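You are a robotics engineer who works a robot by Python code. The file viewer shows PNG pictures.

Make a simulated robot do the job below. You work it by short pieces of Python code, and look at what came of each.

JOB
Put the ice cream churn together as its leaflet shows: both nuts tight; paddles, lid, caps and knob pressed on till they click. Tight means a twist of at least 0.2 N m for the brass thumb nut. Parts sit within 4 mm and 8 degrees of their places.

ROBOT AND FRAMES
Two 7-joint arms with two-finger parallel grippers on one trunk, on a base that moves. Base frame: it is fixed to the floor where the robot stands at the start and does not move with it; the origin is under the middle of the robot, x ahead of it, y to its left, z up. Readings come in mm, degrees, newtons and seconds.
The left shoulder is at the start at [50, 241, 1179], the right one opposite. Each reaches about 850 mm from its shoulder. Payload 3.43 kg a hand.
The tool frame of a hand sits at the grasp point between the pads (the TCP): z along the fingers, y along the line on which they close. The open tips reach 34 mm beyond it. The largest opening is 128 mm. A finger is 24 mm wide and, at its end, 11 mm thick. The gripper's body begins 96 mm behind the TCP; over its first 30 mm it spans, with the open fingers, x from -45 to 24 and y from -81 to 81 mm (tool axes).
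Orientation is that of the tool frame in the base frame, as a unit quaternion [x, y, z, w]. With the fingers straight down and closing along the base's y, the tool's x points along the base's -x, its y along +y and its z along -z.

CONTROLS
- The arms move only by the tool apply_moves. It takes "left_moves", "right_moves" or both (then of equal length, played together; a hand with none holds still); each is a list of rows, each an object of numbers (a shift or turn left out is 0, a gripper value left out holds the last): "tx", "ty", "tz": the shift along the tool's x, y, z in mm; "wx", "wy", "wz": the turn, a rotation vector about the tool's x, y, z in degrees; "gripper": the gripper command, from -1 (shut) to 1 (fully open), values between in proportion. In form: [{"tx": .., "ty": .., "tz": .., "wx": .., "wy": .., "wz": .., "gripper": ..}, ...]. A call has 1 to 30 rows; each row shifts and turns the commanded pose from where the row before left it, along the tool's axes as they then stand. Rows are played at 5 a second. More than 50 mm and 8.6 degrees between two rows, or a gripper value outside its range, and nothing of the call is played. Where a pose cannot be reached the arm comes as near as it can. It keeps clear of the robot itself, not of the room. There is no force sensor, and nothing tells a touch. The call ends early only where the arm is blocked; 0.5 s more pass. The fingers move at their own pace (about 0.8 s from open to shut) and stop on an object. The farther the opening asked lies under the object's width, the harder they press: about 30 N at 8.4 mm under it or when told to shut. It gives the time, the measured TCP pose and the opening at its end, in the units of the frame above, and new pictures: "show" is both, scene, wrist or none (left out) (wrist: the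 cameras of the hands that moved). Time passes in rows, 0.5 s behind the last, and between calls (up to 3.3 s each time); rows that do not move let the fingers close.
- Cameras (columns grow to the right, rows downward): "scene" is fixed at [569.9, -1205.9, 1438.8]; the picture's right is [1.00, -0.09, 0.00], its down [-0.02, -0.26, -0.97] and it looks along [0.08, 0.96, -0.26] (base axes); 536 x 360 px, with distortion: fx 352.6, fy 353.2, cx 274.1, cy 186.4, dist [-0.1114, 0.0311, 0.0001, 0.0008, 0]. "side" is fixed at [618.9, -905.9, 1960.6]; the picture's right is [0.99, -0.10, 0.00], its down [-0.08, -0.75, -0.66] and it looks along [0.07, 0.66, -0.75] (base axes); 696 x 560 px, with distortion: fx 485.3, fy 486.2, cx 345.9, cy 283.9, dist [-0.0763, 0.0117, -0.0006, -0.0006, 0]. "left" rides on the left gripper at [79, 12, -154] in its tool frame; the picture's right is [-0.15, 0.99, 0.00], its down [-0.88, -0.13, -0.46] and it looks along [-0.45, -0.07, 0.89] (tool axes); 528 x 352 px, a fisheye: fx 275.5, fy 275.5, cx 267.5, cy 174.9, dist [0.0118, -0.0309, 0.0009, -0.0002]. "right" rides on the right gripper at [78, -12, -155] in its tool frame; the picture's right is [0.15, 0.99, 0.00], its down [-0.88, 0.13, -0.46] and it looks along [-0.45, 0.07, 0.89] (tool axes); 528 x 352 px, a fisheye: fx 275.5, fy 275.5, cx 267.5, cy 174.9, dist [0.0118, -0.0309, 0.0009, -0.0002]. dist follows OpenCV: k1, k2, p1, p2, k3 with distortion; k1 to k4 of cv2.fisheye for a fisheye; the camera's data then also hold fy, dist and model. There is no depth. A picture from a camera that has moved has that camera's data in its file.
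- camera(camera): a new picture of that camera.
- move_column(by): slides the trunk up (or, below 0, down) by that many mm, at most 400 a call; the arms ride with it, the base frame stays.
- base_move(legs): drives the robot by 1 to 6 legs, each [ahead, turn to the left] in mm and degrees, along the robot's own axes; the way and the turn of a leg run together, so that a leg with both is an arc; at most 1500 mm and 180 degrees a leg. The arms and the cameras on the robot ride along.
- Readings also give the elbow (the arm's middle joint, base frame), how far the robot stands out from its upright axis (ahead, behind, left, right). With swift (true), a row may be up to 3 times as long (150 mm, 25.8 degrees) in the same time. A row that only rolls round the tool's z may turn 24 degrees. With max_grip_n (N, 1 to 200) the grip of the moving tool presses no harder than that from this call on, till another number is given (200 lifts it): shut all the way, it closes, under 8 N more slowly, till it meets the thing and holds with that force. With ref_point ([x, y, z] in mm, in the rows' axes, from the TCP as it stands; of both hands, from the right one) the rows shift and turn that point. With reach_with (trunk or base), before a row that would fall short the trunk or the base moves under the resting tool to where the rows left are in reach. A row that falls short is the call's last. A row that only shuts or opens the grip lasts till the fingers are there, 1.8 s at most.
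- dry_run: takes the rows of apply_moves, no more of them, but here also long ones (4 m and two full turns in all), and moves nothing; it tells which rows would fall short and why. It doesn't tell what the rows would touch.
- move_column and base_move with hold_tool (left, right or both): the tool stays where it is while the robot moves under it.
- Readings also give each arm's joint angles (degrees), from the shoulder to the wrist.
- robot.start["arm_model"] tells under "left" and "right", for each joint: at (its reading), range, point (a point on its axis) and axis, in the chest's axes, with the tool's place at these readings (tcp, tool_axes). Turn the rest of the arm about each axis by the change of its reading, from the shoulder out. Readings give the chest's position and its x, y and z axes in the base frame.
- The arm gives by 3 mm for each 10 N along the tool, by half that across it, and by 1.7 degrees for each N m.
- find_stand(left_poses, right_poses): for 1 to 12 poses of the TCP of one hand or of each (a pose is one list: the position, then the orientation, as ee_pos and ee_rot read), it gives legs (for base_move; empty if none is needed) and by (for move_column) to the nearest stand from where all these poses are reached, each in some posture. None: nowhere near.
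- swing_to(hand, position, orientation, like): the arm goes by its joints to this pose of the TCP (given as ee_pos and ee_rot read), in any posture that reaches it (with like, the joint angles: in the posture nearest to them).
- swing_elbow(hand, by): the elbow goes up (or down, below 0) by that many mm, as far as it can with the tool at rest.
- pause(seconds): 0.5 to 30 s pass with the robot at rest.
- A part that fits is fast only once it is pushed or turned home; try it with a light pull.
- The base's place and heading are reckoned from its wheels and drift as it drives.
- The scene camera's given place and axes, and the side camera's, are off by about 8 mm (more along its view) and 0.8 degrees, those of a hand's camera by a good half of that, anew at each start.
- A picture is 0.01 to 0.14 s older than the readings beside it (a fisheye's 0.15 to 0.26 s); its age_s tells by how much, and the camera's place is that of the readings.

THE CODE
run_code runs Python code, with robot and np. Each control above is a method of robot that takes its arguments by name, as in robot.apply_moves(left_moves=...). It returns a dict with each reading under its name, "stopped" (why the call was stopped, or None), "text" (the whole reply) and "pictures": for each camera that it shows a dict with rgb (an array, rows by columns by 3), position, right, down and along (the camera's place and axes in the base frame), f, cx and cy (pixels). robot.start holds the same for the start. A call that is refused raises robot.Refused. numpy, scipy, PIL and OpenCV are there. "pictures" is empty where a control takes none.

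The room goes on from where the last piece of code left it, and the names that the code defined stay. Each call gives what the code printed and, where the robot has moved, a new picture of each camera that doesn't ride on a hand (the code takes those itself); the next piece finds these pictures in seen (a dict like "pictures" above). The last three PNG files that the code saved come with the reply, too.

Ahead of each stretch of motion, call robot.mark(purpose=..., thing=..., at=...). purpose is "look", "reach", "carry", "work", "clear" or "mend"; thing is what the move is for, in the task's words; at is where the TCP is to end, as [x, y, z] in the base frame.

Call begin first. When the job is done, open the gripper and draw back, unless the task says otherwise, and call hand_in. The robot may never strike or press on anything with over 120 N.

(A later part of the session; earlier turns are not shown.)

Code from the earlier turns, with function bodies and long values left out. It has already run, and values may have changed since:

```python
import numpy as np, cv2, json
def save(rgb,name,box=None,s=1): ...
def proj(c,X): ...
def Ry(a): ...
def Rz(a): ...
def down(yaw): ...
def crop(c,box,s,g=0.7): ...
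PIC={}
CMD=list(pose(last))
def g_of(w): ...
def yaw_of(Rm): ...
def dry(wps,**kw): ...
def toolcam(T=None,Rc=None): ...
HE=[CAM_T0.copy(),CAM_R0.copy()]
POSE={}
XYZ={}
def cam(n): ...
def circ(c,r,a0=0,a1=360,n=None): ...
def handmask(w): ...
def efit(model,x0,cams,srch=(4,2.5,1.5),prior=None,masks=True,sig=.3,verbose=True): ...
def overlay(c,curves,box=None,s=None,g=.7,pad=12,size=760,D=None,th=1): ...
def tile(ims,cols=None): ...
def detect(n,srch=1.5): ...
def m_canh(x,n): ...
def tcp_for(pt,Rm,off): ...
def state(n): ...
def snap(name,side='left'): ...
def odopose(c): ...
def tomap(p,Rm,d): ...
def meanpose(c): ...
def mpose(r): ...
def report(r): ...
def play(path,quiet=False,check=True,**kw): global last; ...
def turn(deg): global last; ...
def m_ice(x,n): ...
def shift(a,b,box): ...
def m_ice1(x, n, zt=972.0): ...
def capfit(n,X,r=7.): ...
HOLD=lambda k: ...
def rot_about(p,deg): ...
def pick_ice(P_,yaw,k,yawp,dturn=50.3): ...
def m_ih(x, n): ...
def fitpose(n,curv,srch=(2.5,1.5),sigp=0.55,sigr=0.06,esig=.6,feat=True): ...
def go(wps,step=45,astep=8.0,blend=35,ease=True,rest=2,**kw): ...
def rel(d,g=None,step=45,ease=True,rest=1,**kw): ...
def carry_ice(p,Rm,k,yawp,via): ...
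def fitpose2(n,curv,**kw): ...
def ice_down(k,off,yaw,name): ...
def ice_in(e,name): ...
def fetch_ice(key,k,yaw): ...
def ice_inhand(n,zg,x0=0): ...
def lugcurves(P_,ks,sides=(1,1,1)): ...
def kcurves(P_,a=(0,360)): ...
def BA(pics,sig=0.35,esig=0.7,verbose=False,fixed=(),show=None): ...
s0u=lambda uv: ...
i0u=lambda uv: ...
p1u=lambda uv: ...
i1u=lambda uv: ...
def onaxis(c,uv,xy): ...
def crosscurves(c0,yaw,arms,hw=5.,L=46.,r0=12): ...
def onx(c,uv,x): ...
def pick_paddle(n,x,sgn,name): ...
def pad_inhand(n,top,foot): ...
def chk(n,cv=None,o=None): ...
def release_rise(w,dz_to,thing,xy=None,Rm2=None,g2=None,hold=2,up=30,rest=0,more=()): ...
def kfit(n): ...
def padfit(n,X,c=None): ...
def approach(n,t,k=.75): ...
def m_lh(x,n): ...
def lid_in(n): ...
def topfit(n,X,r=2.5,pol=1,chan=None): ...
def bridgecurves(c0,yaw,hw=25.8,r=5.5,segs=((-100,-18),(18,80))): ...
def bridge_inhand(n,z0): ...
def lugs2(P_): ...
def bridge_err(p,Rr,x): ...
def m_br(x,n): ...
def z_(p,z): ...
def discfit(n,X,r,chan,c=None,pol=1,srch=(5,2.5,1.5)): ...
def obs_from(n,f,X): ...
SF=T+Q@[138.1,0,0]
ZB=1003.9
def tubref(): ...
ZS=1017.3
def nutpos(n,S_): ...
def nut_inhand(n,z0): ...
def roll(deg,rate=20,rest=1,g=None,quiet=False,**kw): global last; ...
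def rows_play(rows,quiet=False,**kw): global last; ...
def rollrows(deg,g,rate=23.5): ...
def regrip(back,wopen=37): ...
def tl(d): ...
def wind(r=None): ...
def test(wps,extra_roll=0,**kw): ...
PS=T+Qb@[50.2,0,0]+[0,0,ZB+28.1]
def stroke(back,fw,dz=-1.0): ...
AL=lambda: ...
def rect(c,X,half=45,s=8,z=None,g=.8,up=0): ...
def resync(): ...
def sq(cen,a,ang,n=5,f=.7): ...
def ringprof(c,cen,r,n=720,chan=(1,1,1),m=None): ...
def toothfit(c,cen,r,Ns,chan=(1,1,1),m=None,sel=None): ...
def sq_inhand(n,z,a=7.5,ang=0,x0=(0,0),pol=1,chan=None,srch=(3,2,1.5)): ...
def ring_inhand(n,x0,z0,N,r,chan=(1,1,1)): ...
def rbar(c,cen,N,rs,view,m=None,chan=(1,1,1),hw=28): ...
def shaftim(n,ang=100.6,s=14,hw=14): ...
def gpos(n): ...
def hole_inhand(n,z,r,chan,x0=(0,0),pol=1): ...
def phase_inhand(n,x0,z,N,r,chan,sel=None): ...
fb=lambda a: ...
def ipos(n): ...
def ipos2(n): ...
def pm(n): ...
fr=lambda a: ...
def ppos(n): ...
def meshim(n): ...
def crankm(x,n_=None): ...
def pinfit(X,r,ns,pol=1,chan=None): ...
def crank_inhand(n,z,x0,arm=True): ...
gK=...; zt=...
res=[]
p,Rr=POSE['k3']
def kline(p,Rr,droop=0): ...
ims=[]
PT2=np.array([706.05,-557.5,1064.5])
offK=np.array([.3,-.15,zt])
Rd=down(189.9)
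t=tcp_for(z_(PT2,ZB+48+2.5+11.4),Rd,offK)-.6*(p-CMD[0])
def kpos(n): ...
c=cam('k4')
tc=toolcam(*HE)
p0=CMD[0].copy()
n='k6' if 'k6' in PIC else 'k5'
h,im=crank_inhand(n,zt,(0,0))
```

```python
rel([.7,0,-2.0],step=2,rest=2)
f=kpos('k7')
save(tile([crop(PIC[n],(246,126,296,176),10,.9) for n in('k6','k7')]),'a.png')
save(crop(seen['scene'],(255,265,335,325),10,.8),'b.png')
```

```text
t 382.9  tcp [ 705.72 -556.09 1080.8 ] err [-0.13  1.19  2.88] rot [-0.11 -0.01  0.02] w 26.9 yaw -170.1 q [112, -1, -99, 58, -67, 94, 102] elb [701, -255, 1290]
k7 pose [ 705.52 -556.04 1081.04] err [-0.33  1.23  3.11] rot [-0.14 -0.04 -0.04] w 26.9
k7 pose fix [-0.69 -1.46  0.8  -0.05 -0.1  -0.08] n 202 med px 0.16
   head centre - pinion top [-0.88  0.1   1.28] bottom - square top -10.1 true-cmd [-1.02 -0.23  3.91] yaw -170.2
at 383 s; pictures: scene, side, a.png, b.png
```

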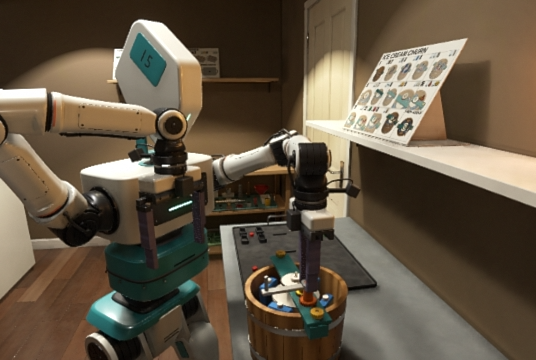

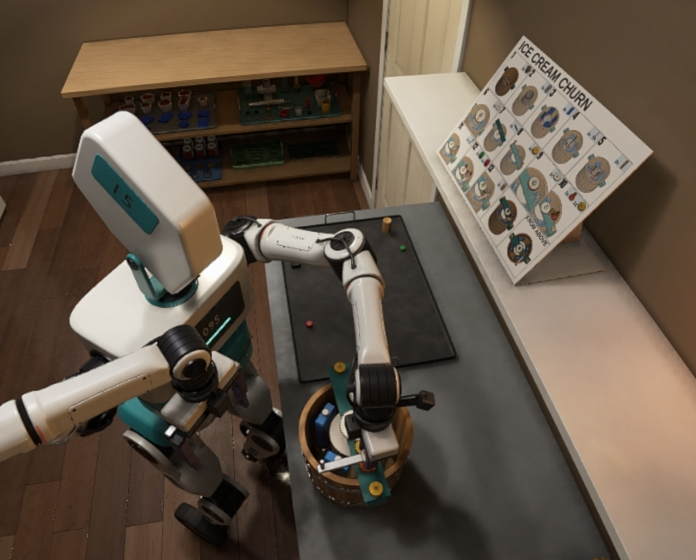

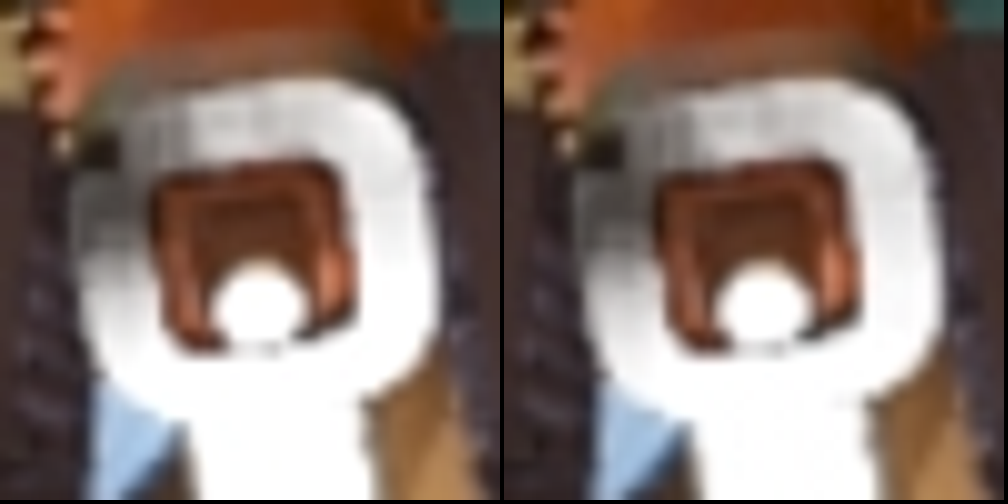

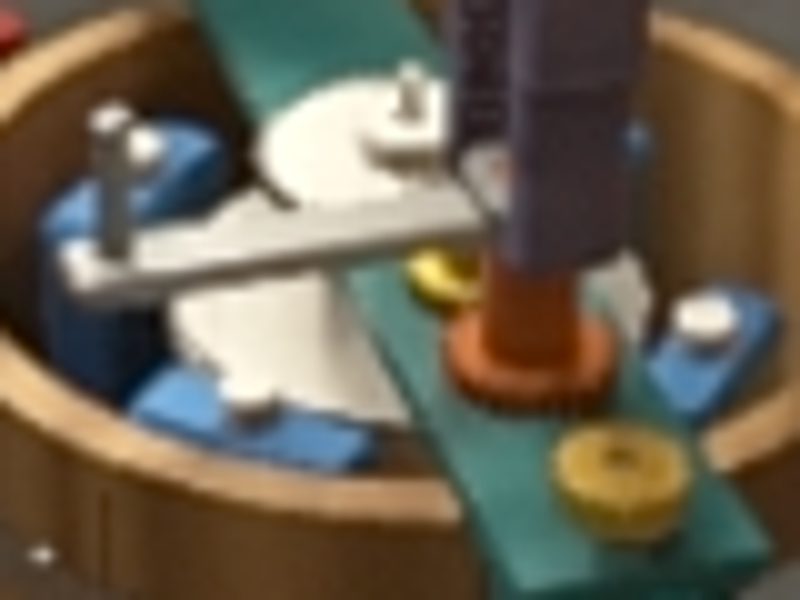

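```python
def views(X,dmax=420,use=None):
    out=[]
    for n in PIC:
        try: c=cam(n)
        except: continue
        u=proj(c,X);d=np.linalg.norm(X-c['position'])
        if 8<u[0]<520 and 8<u[1]<345 and (X-c['position'])@c['along']>0 and d<dmax:
            m=handmask(PIC[n]['w'])
            if m[max(0,int(u[1])-6):int(u[1])+7,max(0,int(u[0])-6):int(u[0])+7].max()==0: out.append((round(d),n))
    return [n for d,n in sorted(out)]
for k in('green','red1','red2','knob'): print(k,views(XYZ[k]))
def showcap(X,r,h,ns,s=9,hw=18):
    ims=[]
    for n in ns:
        c=cam(n);u=proj(c,X-[0,0,h/2]);ims.append(overlay(c,[circ(X,r),circ(X-[0,0,h],r)],box=(int(u[0])-hw,int(u[1])-hw,int(u[0])+hw,int(u[1])+hw),s=s,g=.8))
    return tile(ims)
save(tile([showcap(np.array([933.3,208.5,834]),8.7,11.7,['l0','o0','o1','k0','g1']),showcap(XYZ['red1'],8.7,11.7,['o0','n0','n1','o1']),showcap(XYZ['red2'],8.7,11.2,views(XYZ['red2'])[:5])],1),'a.png')
save(showcap(XYZ['knob'],12.5,55,['o0','g1','g2'],s=7,hw=36),'b.png')
```

```text
green ['l1', 'o1', 'o2', 'o0', 'k0', 'g0', 'g1']
red1 ['o1', 'o2', 'o0', 'ig1', 'ig0', 'ih0', 'ih1', 'ig3', 'ih3', 'n1', 'n0', 'i1b', 'i1', 'i1c']
red2 ['y2', 'y1', 'y0', 'q1', 'q0', 'l0', 'p0', 'ih0', 'ig0', 'i0']
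knob []
at 383 s; pictures: a.png, b.png
```

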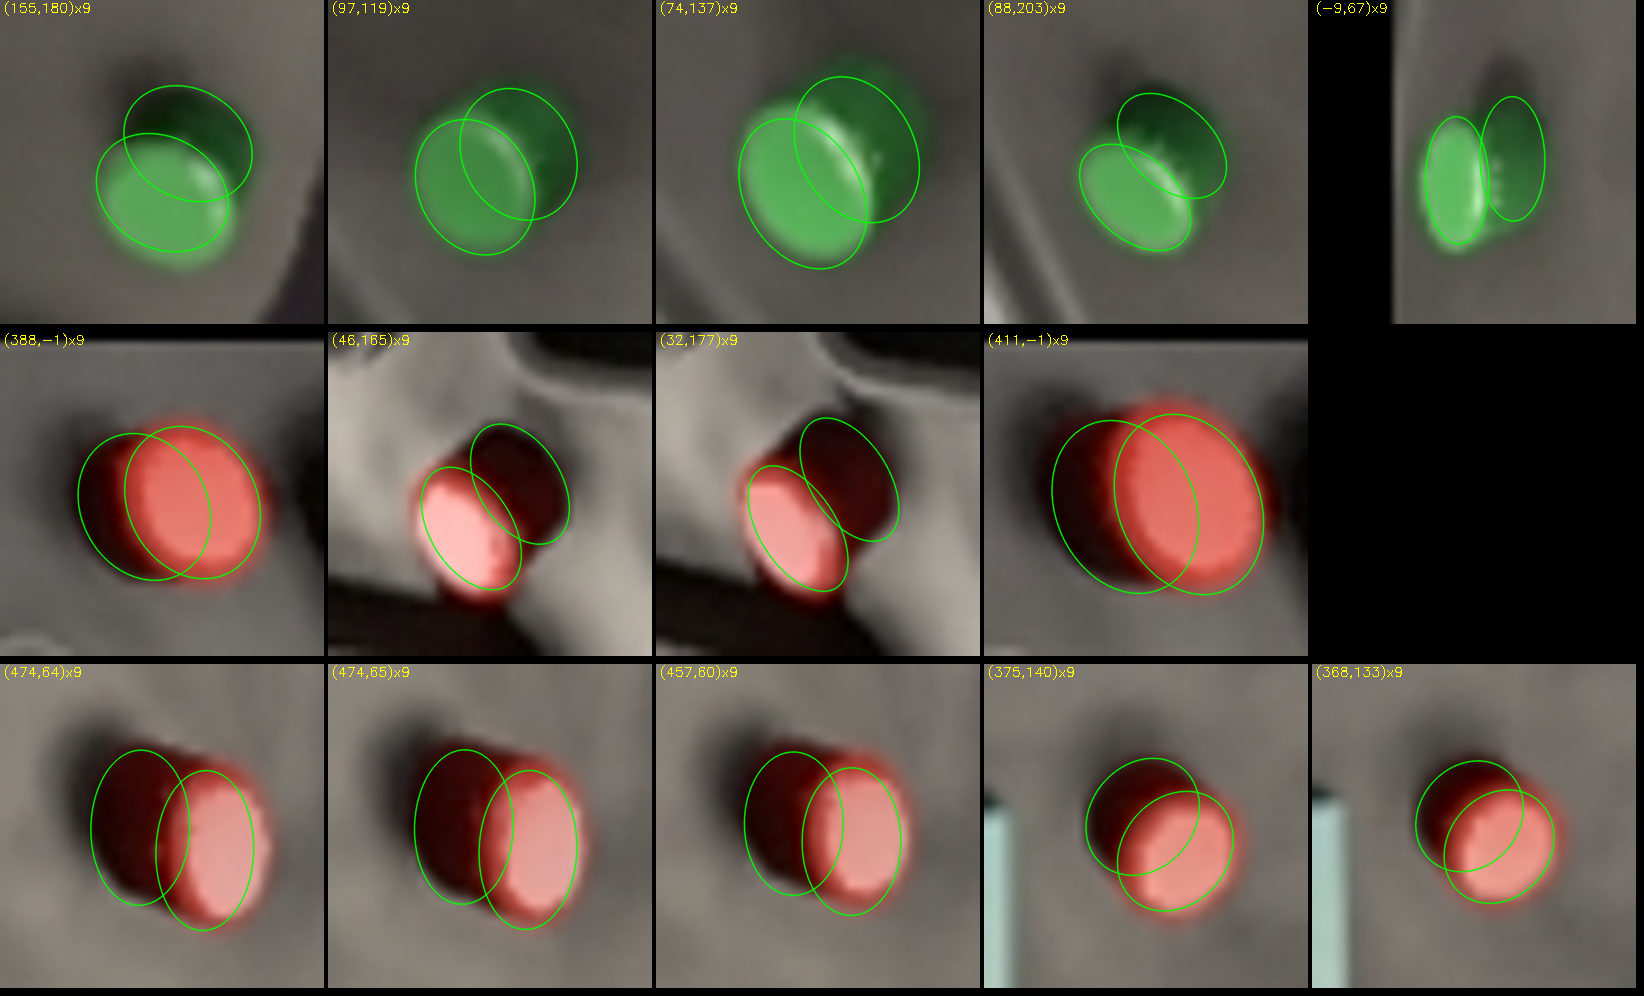

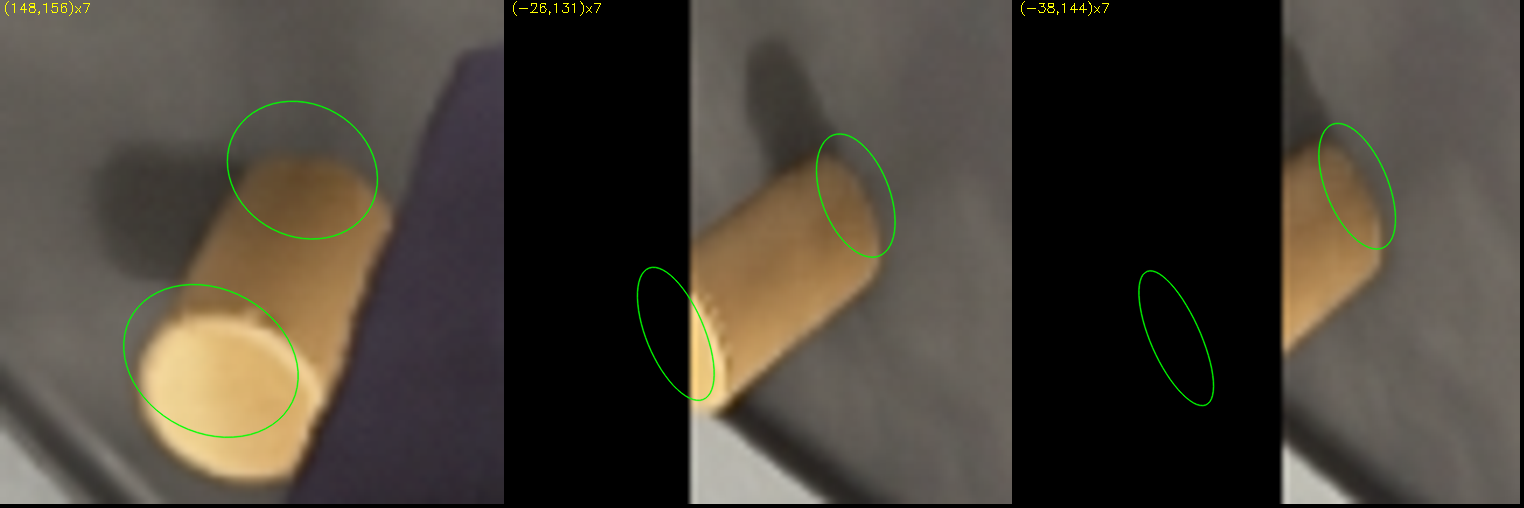

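```python
def gearcen(n,x0=(692.6,-474.4)):
    c=cam(n);m=handmask(PIC[n]['w']);best=None
    for step,rng in((.4,1.6),(.1,.4)):
        res=[]
        for dx in np.arange(-rng,rng+.01,step):
            for dy in np.arange(-rng,rng+.01,step):
                o=toothfit(c,(x0[0]+dx,x0[1]+dy,1010.3),34.2,[51],m=m,sel=lambda a:abs((a-279+180)%360-180)>20)[0];res.append((o[0],x0[0]+dx,x0[1]+dy,o[2]))
        best=max(res);x0=best[1:3]
    return np.round(best,2)
for n in('o3','o4','o5','k3','k4','k7'): print(n,gearcen(n))
GC=np.array([933.,208.,834.5]);Rg=down(172);hov=z_(GC,893)
p0=CMD[0].copy()
wps=[(p0+[0,0,36],CMD[1],g_of(40)),(np.array([740,-430,1116.]),down(187),None),(np.array([795,-190,1045.]),down(182),None),(np.array([895,70,940.]),down(175),g_of(34)),(hov+[-6,-22,10],Rg,None),(hov,Rg,None)]
if dry(wps,blend=22):
    robot.mark(purpose='clear',thing='crank',at=[float(v) for v in p0+[0,0,36]])
    rows_play([dict(tz=-4.,gripper=gK),dict(gripper=float(g_of(40)))],quiet=True)
    robot.mark(purpose='reach',thing='green cap',at=[float(v) for v in z_(GC,864.5)])
    go(wps,blend=22)
    c=state('e0')
    save(crop(c,(0,0,528,352),2,.8),'a.png');save(showcap(GC,9,12.2,['e0'],s=16,hw=22),'b.png')
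    save(crop(seen['scene'],(255,265,335,325),10,.8),'c.png')
```

```text
o3 [  63.51  692.4  -474.6    -2.64]
o4 [  72.72  692.5  -474.6    -2.74]
o5 [  72.14  692.4  -474.6    -2.79]
k3 [  67.59  692.2  -474.2    -3.05]
k4 [  69.87  692.   -474.2    -2.9 ]
k7 [  82.49  691.9  -474.2    -2.98]
21 rows: every row is in reach
t 388.6  tcp [933.28 212.15 896.  ] err [0.28 4.15 3.  ] rot [-0.01 -0.11 -0.09] w 34.7 yaw 171.9 q [109, 99, -114, 64, -91, 85, -7] elb [631, 196, 1158]
e0 pose [933.1  211.52 896.21] err [0.1  3.52 3.21] rot [-0.04 -0.16 -0.11] w 34.7
at 389 s; pictures: scene, side, a.png, b.png, c.png
```

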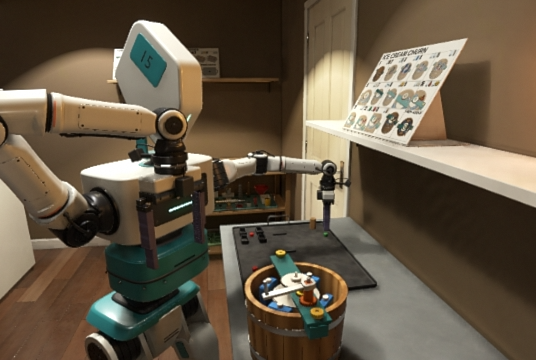

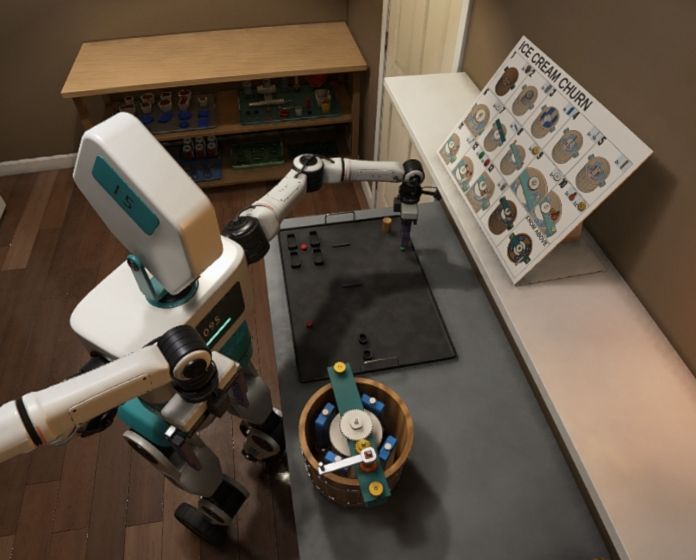

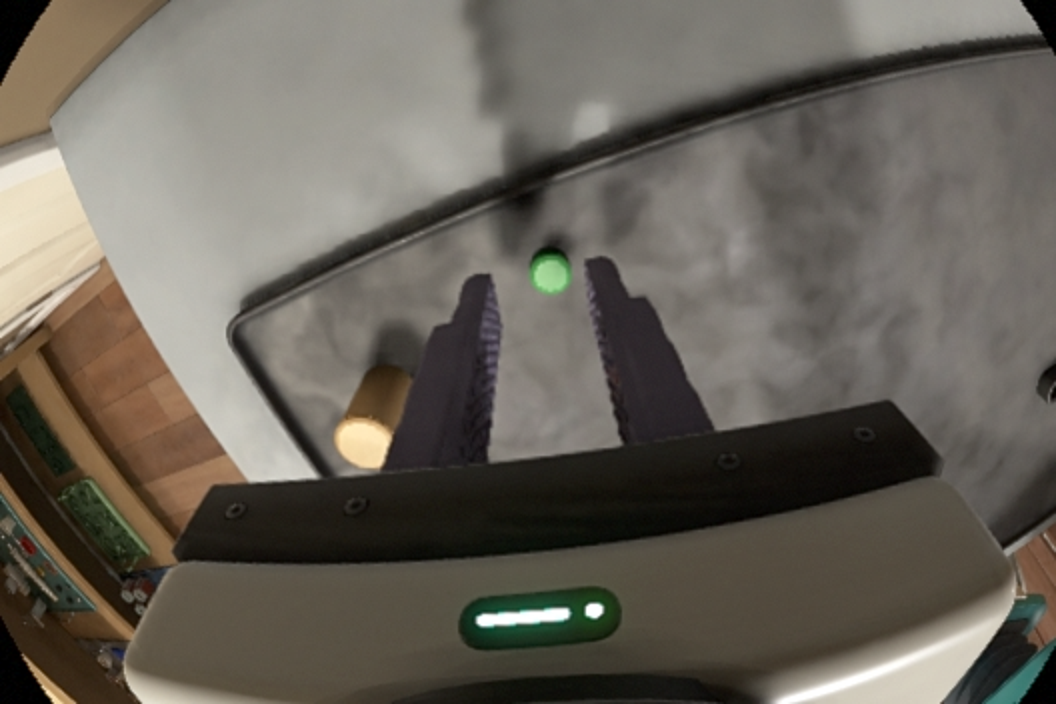

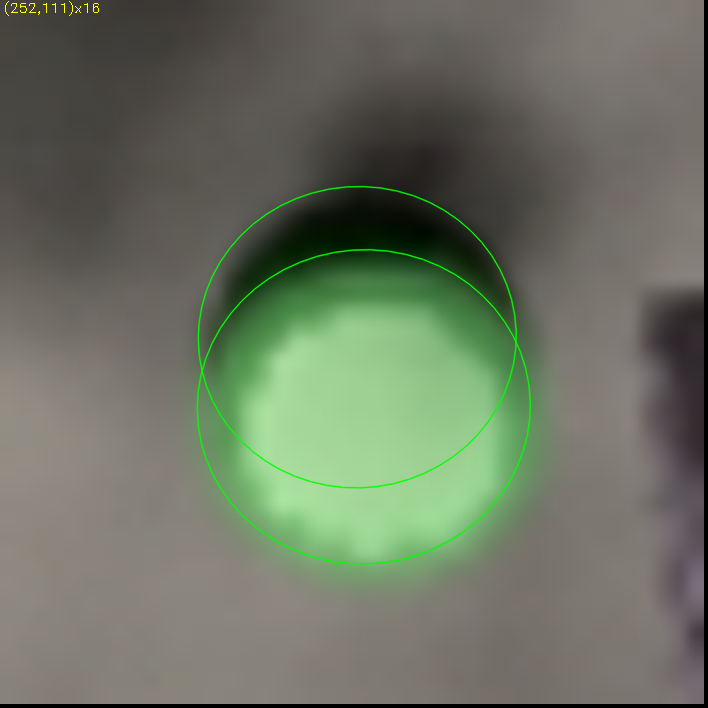

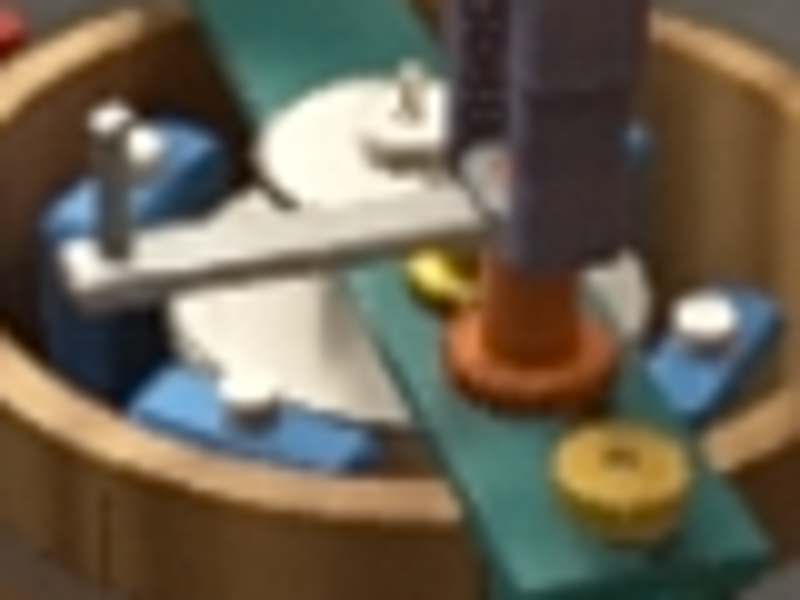

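```python
def arc(cen,r,a0,a1,n=14):
    a=np.radians(np.linspace(a0,a1,n));return np.array(cen,float)+np.c_[r*np.cos(a),r*np.sin(a),0*a]
def capfit(n,X,chan=(1,1,1),zf=822.3,rt=7.3,Rb=8.5):
    c=cam(n);v=c['position'][:2]-X[:2];va=np.degrees(np.arctan2(v[1],v[0]))
    m=lambda x,n_:[(circ((x[0],x[1],x[2]),x[3],n=30),dict(pol=1,chan=chan)),(arc((x[0],x[1],zf),x[4],va-75,va+75),dict(pol=-1,chan=(1,1,1)))]
    x=efit(m,[X[0],X[1],X[2],rt,Rb],{n:c},srch=(2,1.5,1.2),prior=[5,5,2,1,1])
    return x,overlay(c,[S for S,o in m(x,0)],pad=10,size=500,g=.8,D=efit.D[n])
x,im=capfit('e0',GC+[-1.2,-.3,0],chan=(1,0,1))
GC=np.array([x[0],x[1],834.5])
t=approach('e0',z_(GC,865.),k=.7)
go([(t+[0,0,7],Rg,g_of(30)),(t,Rg)],step=12,blend=0)
c=state('e1');p,Rr=meanpose(c);e=Rr.T@(GC-p);print('expected',e)
def cap_inhand(n,z,x0=(0,0),chan=(1,1,1),r=7.3):
    tc=toolcam(*HE);tc['rgb']=PIC[n]['rgb']
    return discfit(n,(x0[0],x0[1],z),r,chan,c=tc,pol=-1,srch=(2.5,1.5,1.2))
h,im2=cap_inhand('e1',e[2],e[:2]);print(h);save(tile([im,im2]),'a.png')
```

```text
fit [932.38 207.67 836.4    6.9    8.95] +- [0.34 0.1  1.03 0.07 0.26] n 49 med px 0.11
t 390.0  tcp [931.86 208.55 864.7 ] err [-0.44  3.35  1.94] rot [-0.01 -0.11 -0.09] w 30.6 yaw 171.9 q [106, 98, -118, 64, -87, 78, -7] elb [632, 195, 1161]
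e1 pose [931.82 208.38 864.4 ] err [-0.48  3.18  1.65] rot [-0.   -0.11 -0.1 ] w 30.6
expected [ 0.59  0.64 29.9 ]
[-0.65  0.29  7.01]
at 390 s; pictures: scene, side, a.png
```

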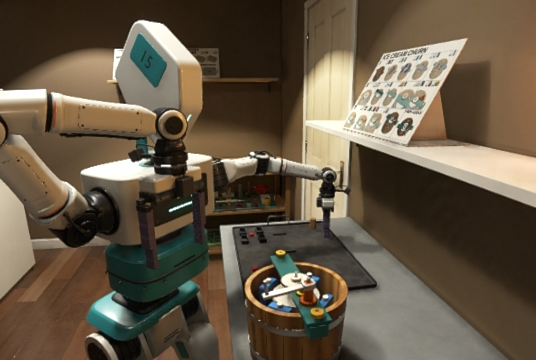

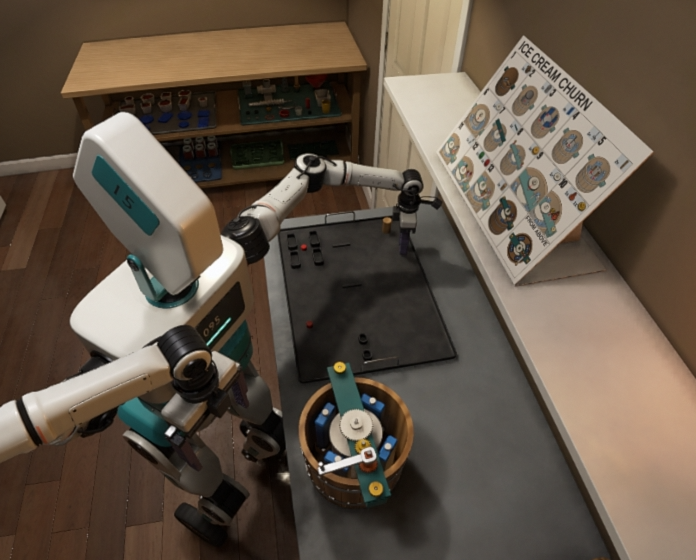

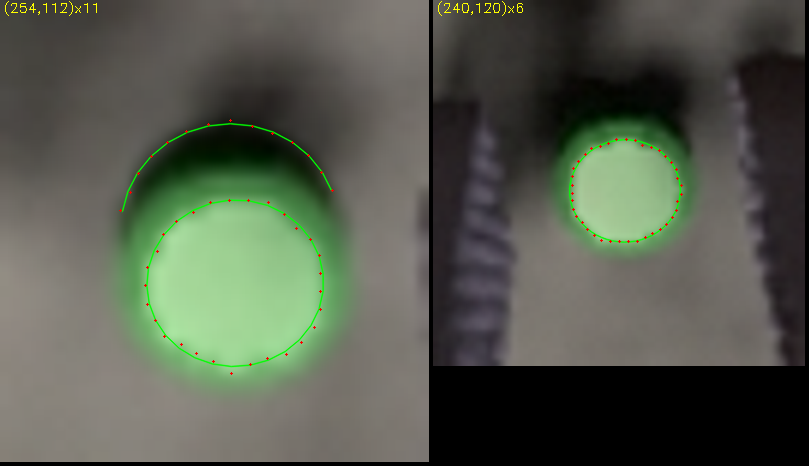

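```python
gC=float(g_of(8))
rows_play([dict(ty=.3,gripper=float(g_of(23))),dict(gripper=gC)])
c=state('e2');zb=meanpose(c)[0][2]-822.3;print('cap bottom in tool',zb)
h,im=cap_inhand('e2',zb-13.3,(0,0));print(h)
offC=np.array([h[0],h[1],zb])
SH=np.array([692.4,-474.4,1031.5]);Rd=down(172)
robot.mark(purpose='carry',thing='green cap',at=[float(v) for v in tcp_for(z_(SH,1020),Rd,offC)])
p0=CMD[0].copy();te=tcp_for(z_(SH,1031.5+9),Rd,offC)+Rz(172)@[17,0,0]
wps=[(p0+[0,0,28],CMD[1]),(np.array([890,70,945.]),Rd),(np.array([775,-200,1055.]),Rd),(np.array([692,-385,1090.]),Rd),(te,Rd)]
go(wps,blend=22,rest=2)
c=state('e3');p,Rr=fitpose2('e3',tubref());print('true-cmd',p-CMD[0],yaw_of(Rr));print(gearcen('e3'))
c=cam('e3')
save(overlay(c,[circ(SH,2.7),circ(PS,3.3),circ(PT2,3.3),circ(p+Rr@offC,8.7),circ(p+Rr@(offC-[0,0,13.3]),7)],box=(215,75,345,185),s=8,g=1.2),'a.png')
save(tile([crop(PIC[n],(252,128,290,172),13,1.) for n in('e2','e3')]),'b.png')
```

```text
t 391.2  tcp [931.55 206.36 865.  ] err [-0.71  1.45  2.24] rot [-0.01 -0.11 -0.09] w 17.1 yaw 171.9 q [106, 98, -118, 64, -87, 78, -7] elb [635, 195, 1160]
e2 pose [931.52 206.56 864.9 ] err [-0.74  1.66  2.14] rot [-0.01 -0.13 -0.13] w 17.1
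cap bottom in tool 42.59868392557735
[-0.64 -0.27  6.94]
t 395.8  tcp [ 675.96 -470.54 1084.4 ] err [-0.2   1.85  1.3 ] rot [-0.01 -0.11 -0.09] w 17.1 yaw 171.9 q [116, 15, -98, 88, -66, 90, 98] elb [742, -177, 1307]
e3 pose [ 676.17 -470.61 1084.44] err [0.01 1.77 1.34] rot [-0.02 -0.12 -0.13] w 17.1
e3 pose fix [-0.5  -0.86 -0.12  0.01 -0.04 -0.06] n 192 med px 0.21
true-cmd [-0.49  0.91  1.22] 171.8027913940406
[  67.33  692.   -474.3    -2.92]
at 396 s; pictures: scene, side, a.png, b.png
```

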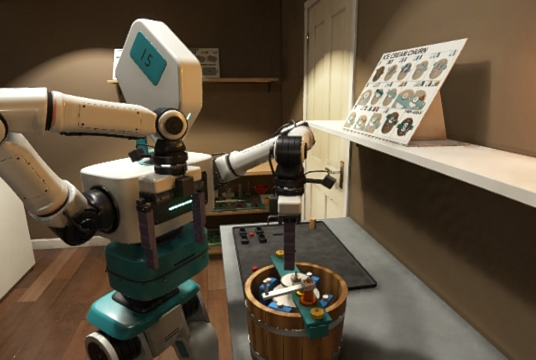

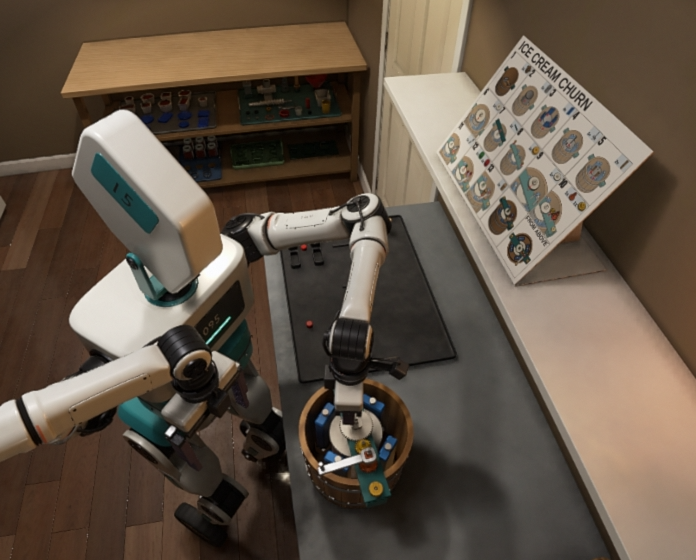

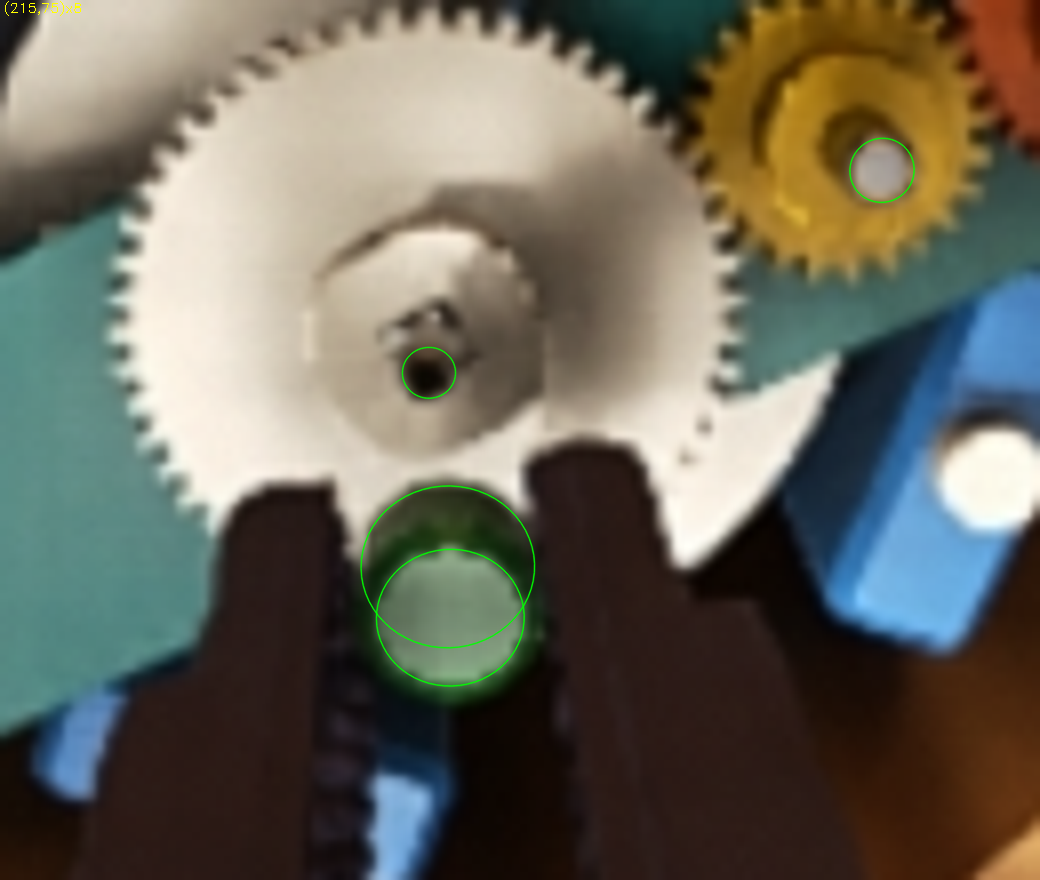

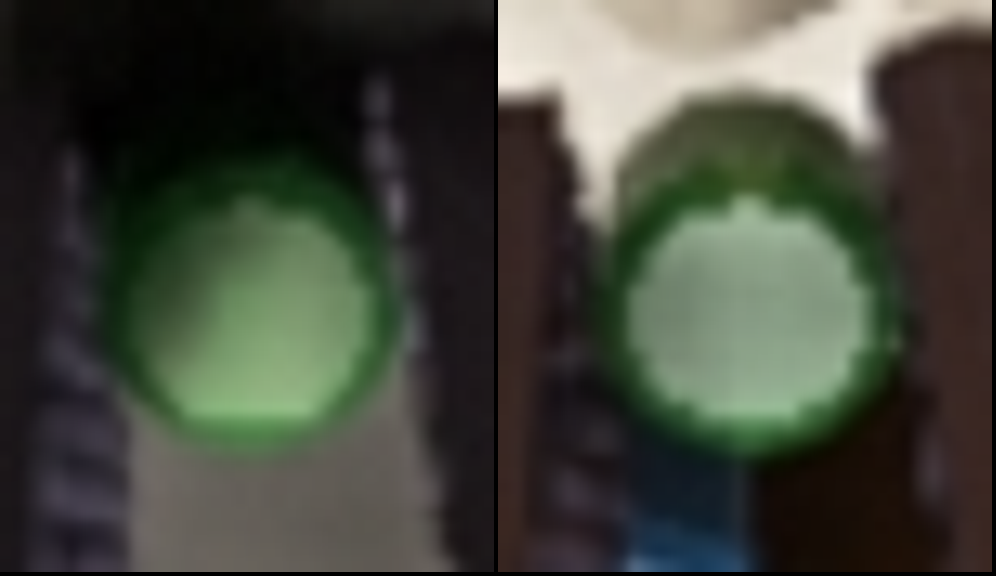

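```python
def cap_inhand2(n,zb,H=13.3,Rb=9.,x0=(0,0),pol_b=1,chan=(1,1,1)):
    tc=toolcam(*HE);tc['rgb']=PIC[n]['rgb']
    m=lambda x,n_:[(circ((x[0],x[1],zb-x[2]),x[3],n=30),dict(pol=-1,chan=chan)),(arc((x[0],x[1],zb),x[4],-55,55),dict(pol=pol_b,chan=(1,1,1)))]
    x=efit(m,[x0[0],x0[1],H,7,Rb],{n:tc},srch=(2,1.5,1.2),prior=[5,5,1,.5,.15],masks=False)
    return x,overlay(tc,[S for S,o in m(x,0)],pad=10,size=500,g=1,D=efit.D[n])
h,im=cap_inhand2('e3',zb,x0=offC[:2]);save(im,'a.png')
c=cam('e3');xs=topfit('e3',SH,2.5,pol=-1,chan=(1,1,1));print(xs)
offC=np.array([h[0],h[1],zb]);SH=np.array([(xs[0]+692.3)/2,(xs[1]+474.4*-1)/2,1031.5])
t=tcp_for(z_(SH,1031.5+3),Rd,offC)-.8*(p-CMD[0])
go([(z_(t,t[2]+4),Rd),(t,Rd)],step=8,blend=3,rest=2)
def cpos(n,PIN):
    c=state(n);p,Rr=fitpose2(n,tubref());f=p+Rr@offC-PIN;print('   cap bottom - pin top',f,'true-cmd',p-CMD[0],'yaw %.1f'%yaw_of(Rr));return f
f=cpos('e4',SH);print(gearcen('e4'))
```

```text
fit [-0.43 -0.25 13.73  6.97  8.97] +- [0.18 0.06 0.46 0.05 0.14] n 49 med px 0.10
[ 691.82 -473.8     2.11]
t 397.2  tcp [ 694.35 -472.43 1076.8 ] err [1.51 2.71 0.68] rot [-0.01 -0.11 -0.09] w 17.1 yaw 171.9 q [114, 16, -98, 86, -67, 90, 95] elb [743, -174, 1304]
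e4 pose [ 693.75 -472.73 1076.33] err [0.91 2.42 0.21] rot [-0.05 -0.15 -0.13] w 17.1
e4 pose fix [-1.17 -0.82  0.21  0.   -0.04 -0.06] n 187 med px 0.17
   cap bottom - pin top [0.27 0.84 2.44] true-cmd [-0.26  1.6   0.42] yaw 171.8
[  69.21  691.9  -474.5    -2.83]
at 397 s; pictures: scene, side, a.png
```

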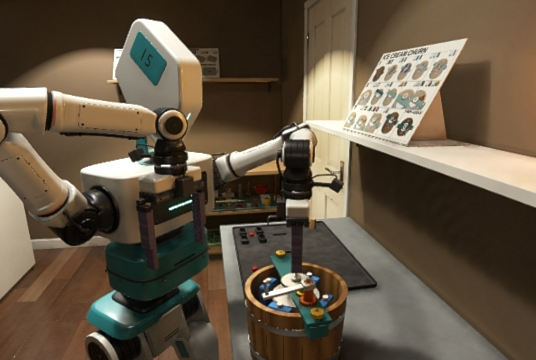

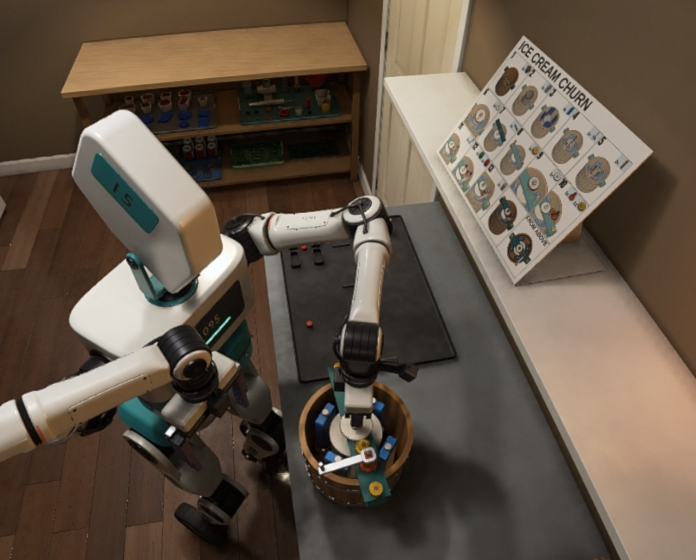

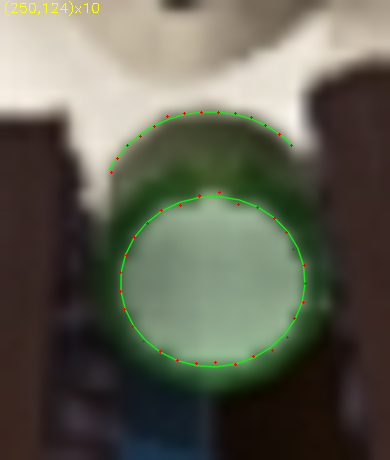

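```python
p0=CMD[0].copy()
go([(p0+[-.25,-.8,-.8],Rd),(p0+[-.25,-.8,-7.5],Rd)],step=2.3,blend=0,rest=2)
f=cpos('e5',SH)
if f[2]<-3.5:
    robot.mark(purpose='work',thing='green cap',at=[float(v) for v in tcp_for(z_(SH,1020),Rd,offC)])
    rel([0,0,-8],step=3,rest=2)
    f=cpos('e6',SH)
n='e6' if 'e6' in PIC else 'e5';h,im=cap_inhand2(n,zb,x0=offC[:2]);print(h)
save(tile([crop(PIC[k],(240,110,302,180),8,1.1) for k in('e5',n)]),'a.png')
```

```text
t 398.7  tcp [ 693.94 -473.73 1069.  ] err [1.35 2.21 0.38] rot [ 0.11 -0.12 -0.09] w 17.1 yaw 171.9 q [114, 16, -99, 86, -67, 90, 95] elb [742, -176, 1301]
e5 pose [ 693.28 -474.2  1069.36] err [0.69 1.74 0.74] rot [ 0.04 -0.1  -0.07] w 17.1
e5 pose fix [-0.3  -0.82 -0.19  0.   -0.05 -0.15] n 184 med px 0.16
   cap bottom - pin top [ 0.65 -0.58 -4.92] true-cmd [0.39 0.92 0.56] yaw 171.8
t 400.3  tcp [ 693.35 -473.43 1066.1 ] err [0.75 2.51 5.48] rot [-0.25 -0.21  0.02] w 17.1 yaw 172.0 q [113, 16, -99, 87, -68, 89, 96] elb [745, -176, 1300]
e6 pose [ 692.87 -473.96 1065.57] err [0.27 1.98 4.95] rot [-0.22 -0.31  0.03] w 17.1
e6 pose fix [-0.78 -0.94  0.31  0.02 -0.06 -0.08] n 192 med px 0.20
   cap bottom - pin top [-0.09 -0.64 -8.22] true-cmd [-0.51  1.04  5.26] yaw 171.9
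fit [-0.17 -0.2  13.76  6.85  9.  ] +- [0.19 0.07 0.48 0.06 0.14] n 44 med px 0.11
[-0.17 -0.2  13.76  6.85  9.  ]
at 400 s; pictures: scene, side, a.png
```

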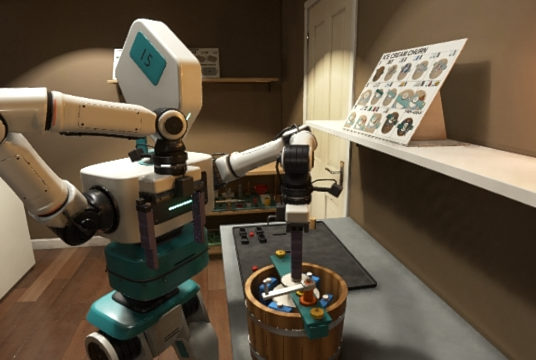

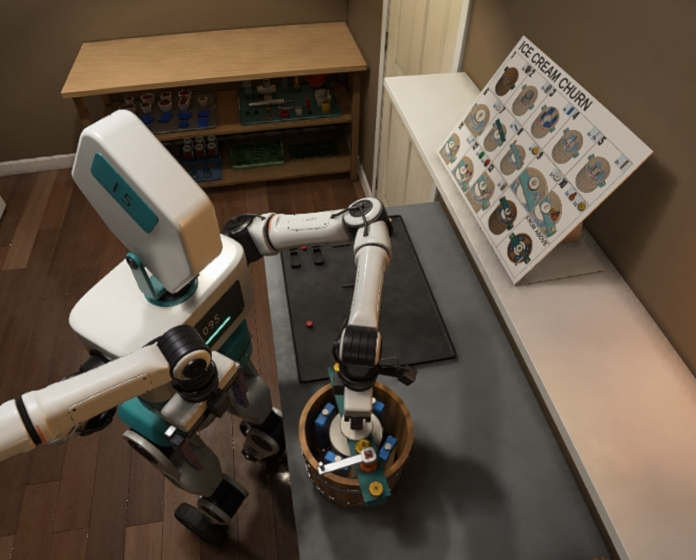

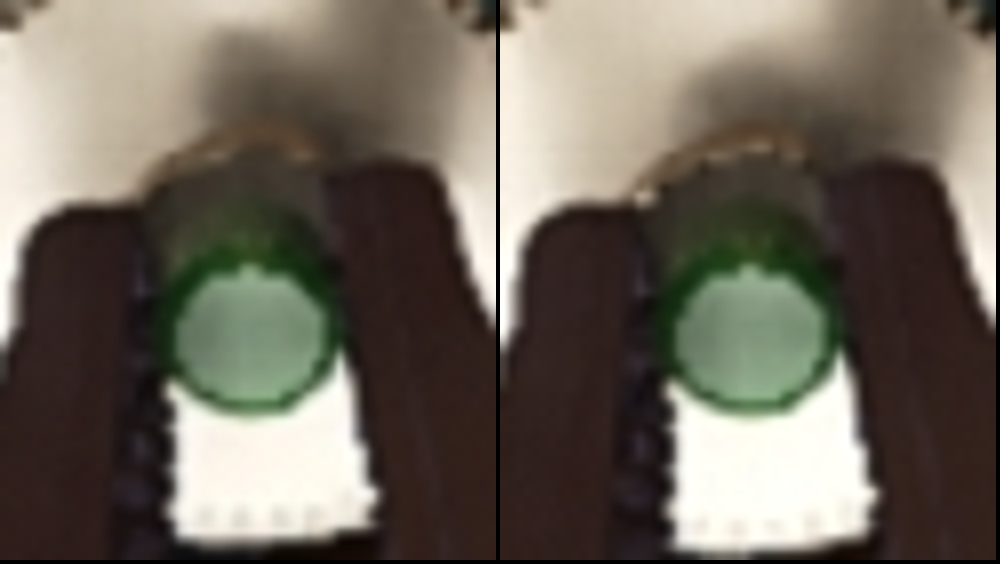

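```python
rel([0,0,-3.8],step=2,rest=2)
f=cpos('e7',SH)
h,im=cap_inhand2('e7',zb,x0=offC[:2]);print(h)
save(tile([crop(PIC[k],(240,110,302,180),8,1.1) for k in('e6','e7')]),'a.png')
```

```text
t 401.6  tcp [ 691.74 -474.62 1064.3 ] err [-0.85  1.32  7.48] rot [-0.02 -0.34  0.02] w 17.1 yaw 172.0 q [113, 16, -99, 86, -68, 89, 96] elb [746, -176, 1298]
e7 pose [ 692.38 -474.35 1064.58] err [-0.22  1.59  7.76] rot [-0.06 -0.37 -0.  ] w 17.1
e7 pose fix [-0.15 -0.66  0.3   0.02 -0.04 -0.06] n 186 med px 0.17
   cap bottom - pin top [ 0.09 -0.63 -9.22] true-cmd [-0.37  0.93  8.06] yaw 171.9
fit [-0.17 -0.21 13.77  6.86  9.02] +- [0.18 0.07 0.46 0.06 0.14] n 44 med px 0.11
[-0.17 -0.21 13.77  6.86  9.02]
at 402 s; pictures: scene, side, a.png
```

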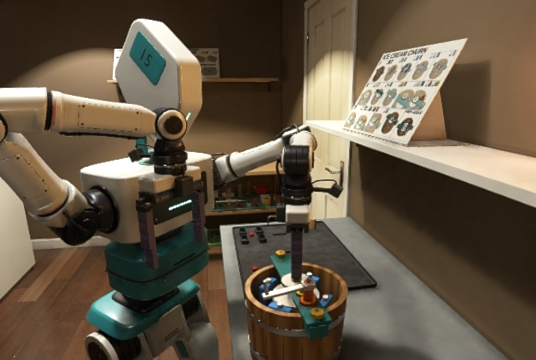

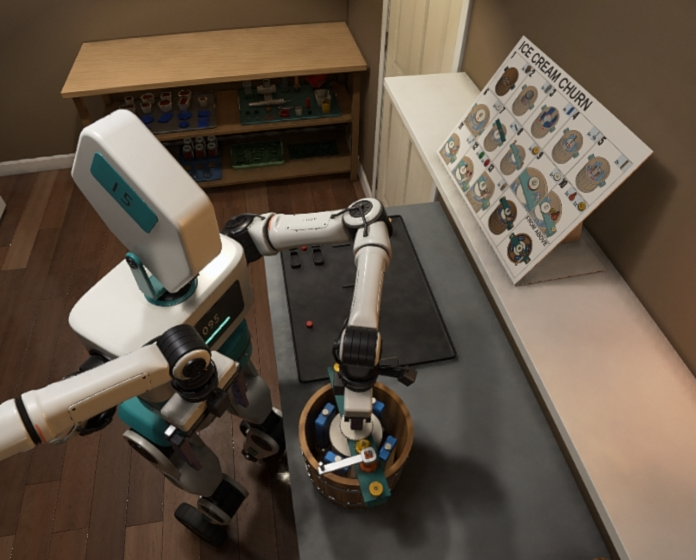

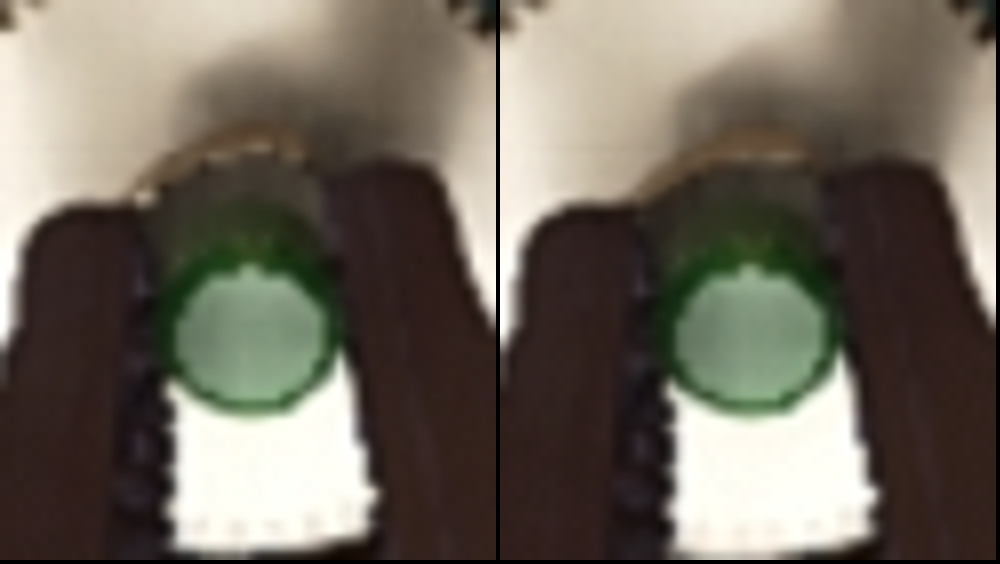

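```python
rel([0,0,-2.6],step=2,rest=2)
f8=cpos('e8',SH)
h,im=cap_inhand2('e8',zb,x0=offC[:2]);print(h)
pre=(POSE['e8'][0]-CMD[0])[2]-.5
rel([0,0,pre+3.5],step=5,rest=2)
f=cpos('e9',SH)
h,im=cap_inhand2('e9',zb,x0=offC[:2]);print(h)
save(tile([crop(PIC[k],(215,85,330,190),5,1.1) for k in('e8','e9')]),'a.png')
for box in((235,88,305,112),(250,168,290,185),(60,20,200,120),(340,20,480,120)): print(box,shift(PIC['e8']['rgb'],PIC['e9']['rgb'],box))
```

```text
t 402.7  tcp [ 691.74 -474.82 1064.2 ] err [-0.85  1.12  9.98] rot [-0.14 -0.33  0.02] w 17.1 yaw 172.0 q [113, 16, -99, 86, -68, 89, 96] elb [744, -176, 1295]
e8 pose [ 692.36 -474.51 1064.39] err [-0.23  1.43 10.17] rot [-0.17 -0.39 -0.  ] w 17.1
e8 pose fix [-0.12 -0.67  0.33  0.02 -0.05 -0.07] n 190 med px 0.19
   cap bottom - pin top [ 0.11 -0.87 -9.38] true-cmd [-0.35  0.77 10.5 ] yaw 171.9
fit [-0.1  -0.23 14.    6.85  9.01] +- [0.19 0.08 0.49 0.06 0.14] n 44 med px 0.11
[-0.1  -0.23 14.    6.85  9.01]
t 404.2  tcp [ 692.35 -473.02 1067.2 ] err [-0.25  2.92 -0.52] rot [-0.01 -0.11 -0.09] w 17.1 yaw 171.9 q [114, 16, -99, 86, -68, 90, 95] elb [743, -172, 1298]
e9 pose [ 693.05 -473.34 1067.32] err [ 0.45  2.6  -0.39] rot [-0.02 -0.16 -0.11] w 17.1
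e9 pose fix [-0.89 -0.92 -0.27  0.03 -0.04 -0.07] n 186 med px 0.19
   cap bottom - pin top [-0.15  0.15 -7.05] true-cmd [-0.44  1.68 -0.67] yaw 171.8
fit [-0.2  -0.2  13.77  6.85  9.02] +- [0.19 0.07 0.49 0.06 0.14] n 44 med px 0.12
[-0.2  -0.2  13.77  6.85  9.02]
(235, 88, 305, 112) [ 0.37 -0.31]
(250, 168, 290, 185) [ 0.03 -2.04]
(60, 20, 200, 120) [ 1.4  -0.99]
(340, 20, 480, 120) [ 0.   -1.23]
at 404 s; pictures: scene, side, a.png
```

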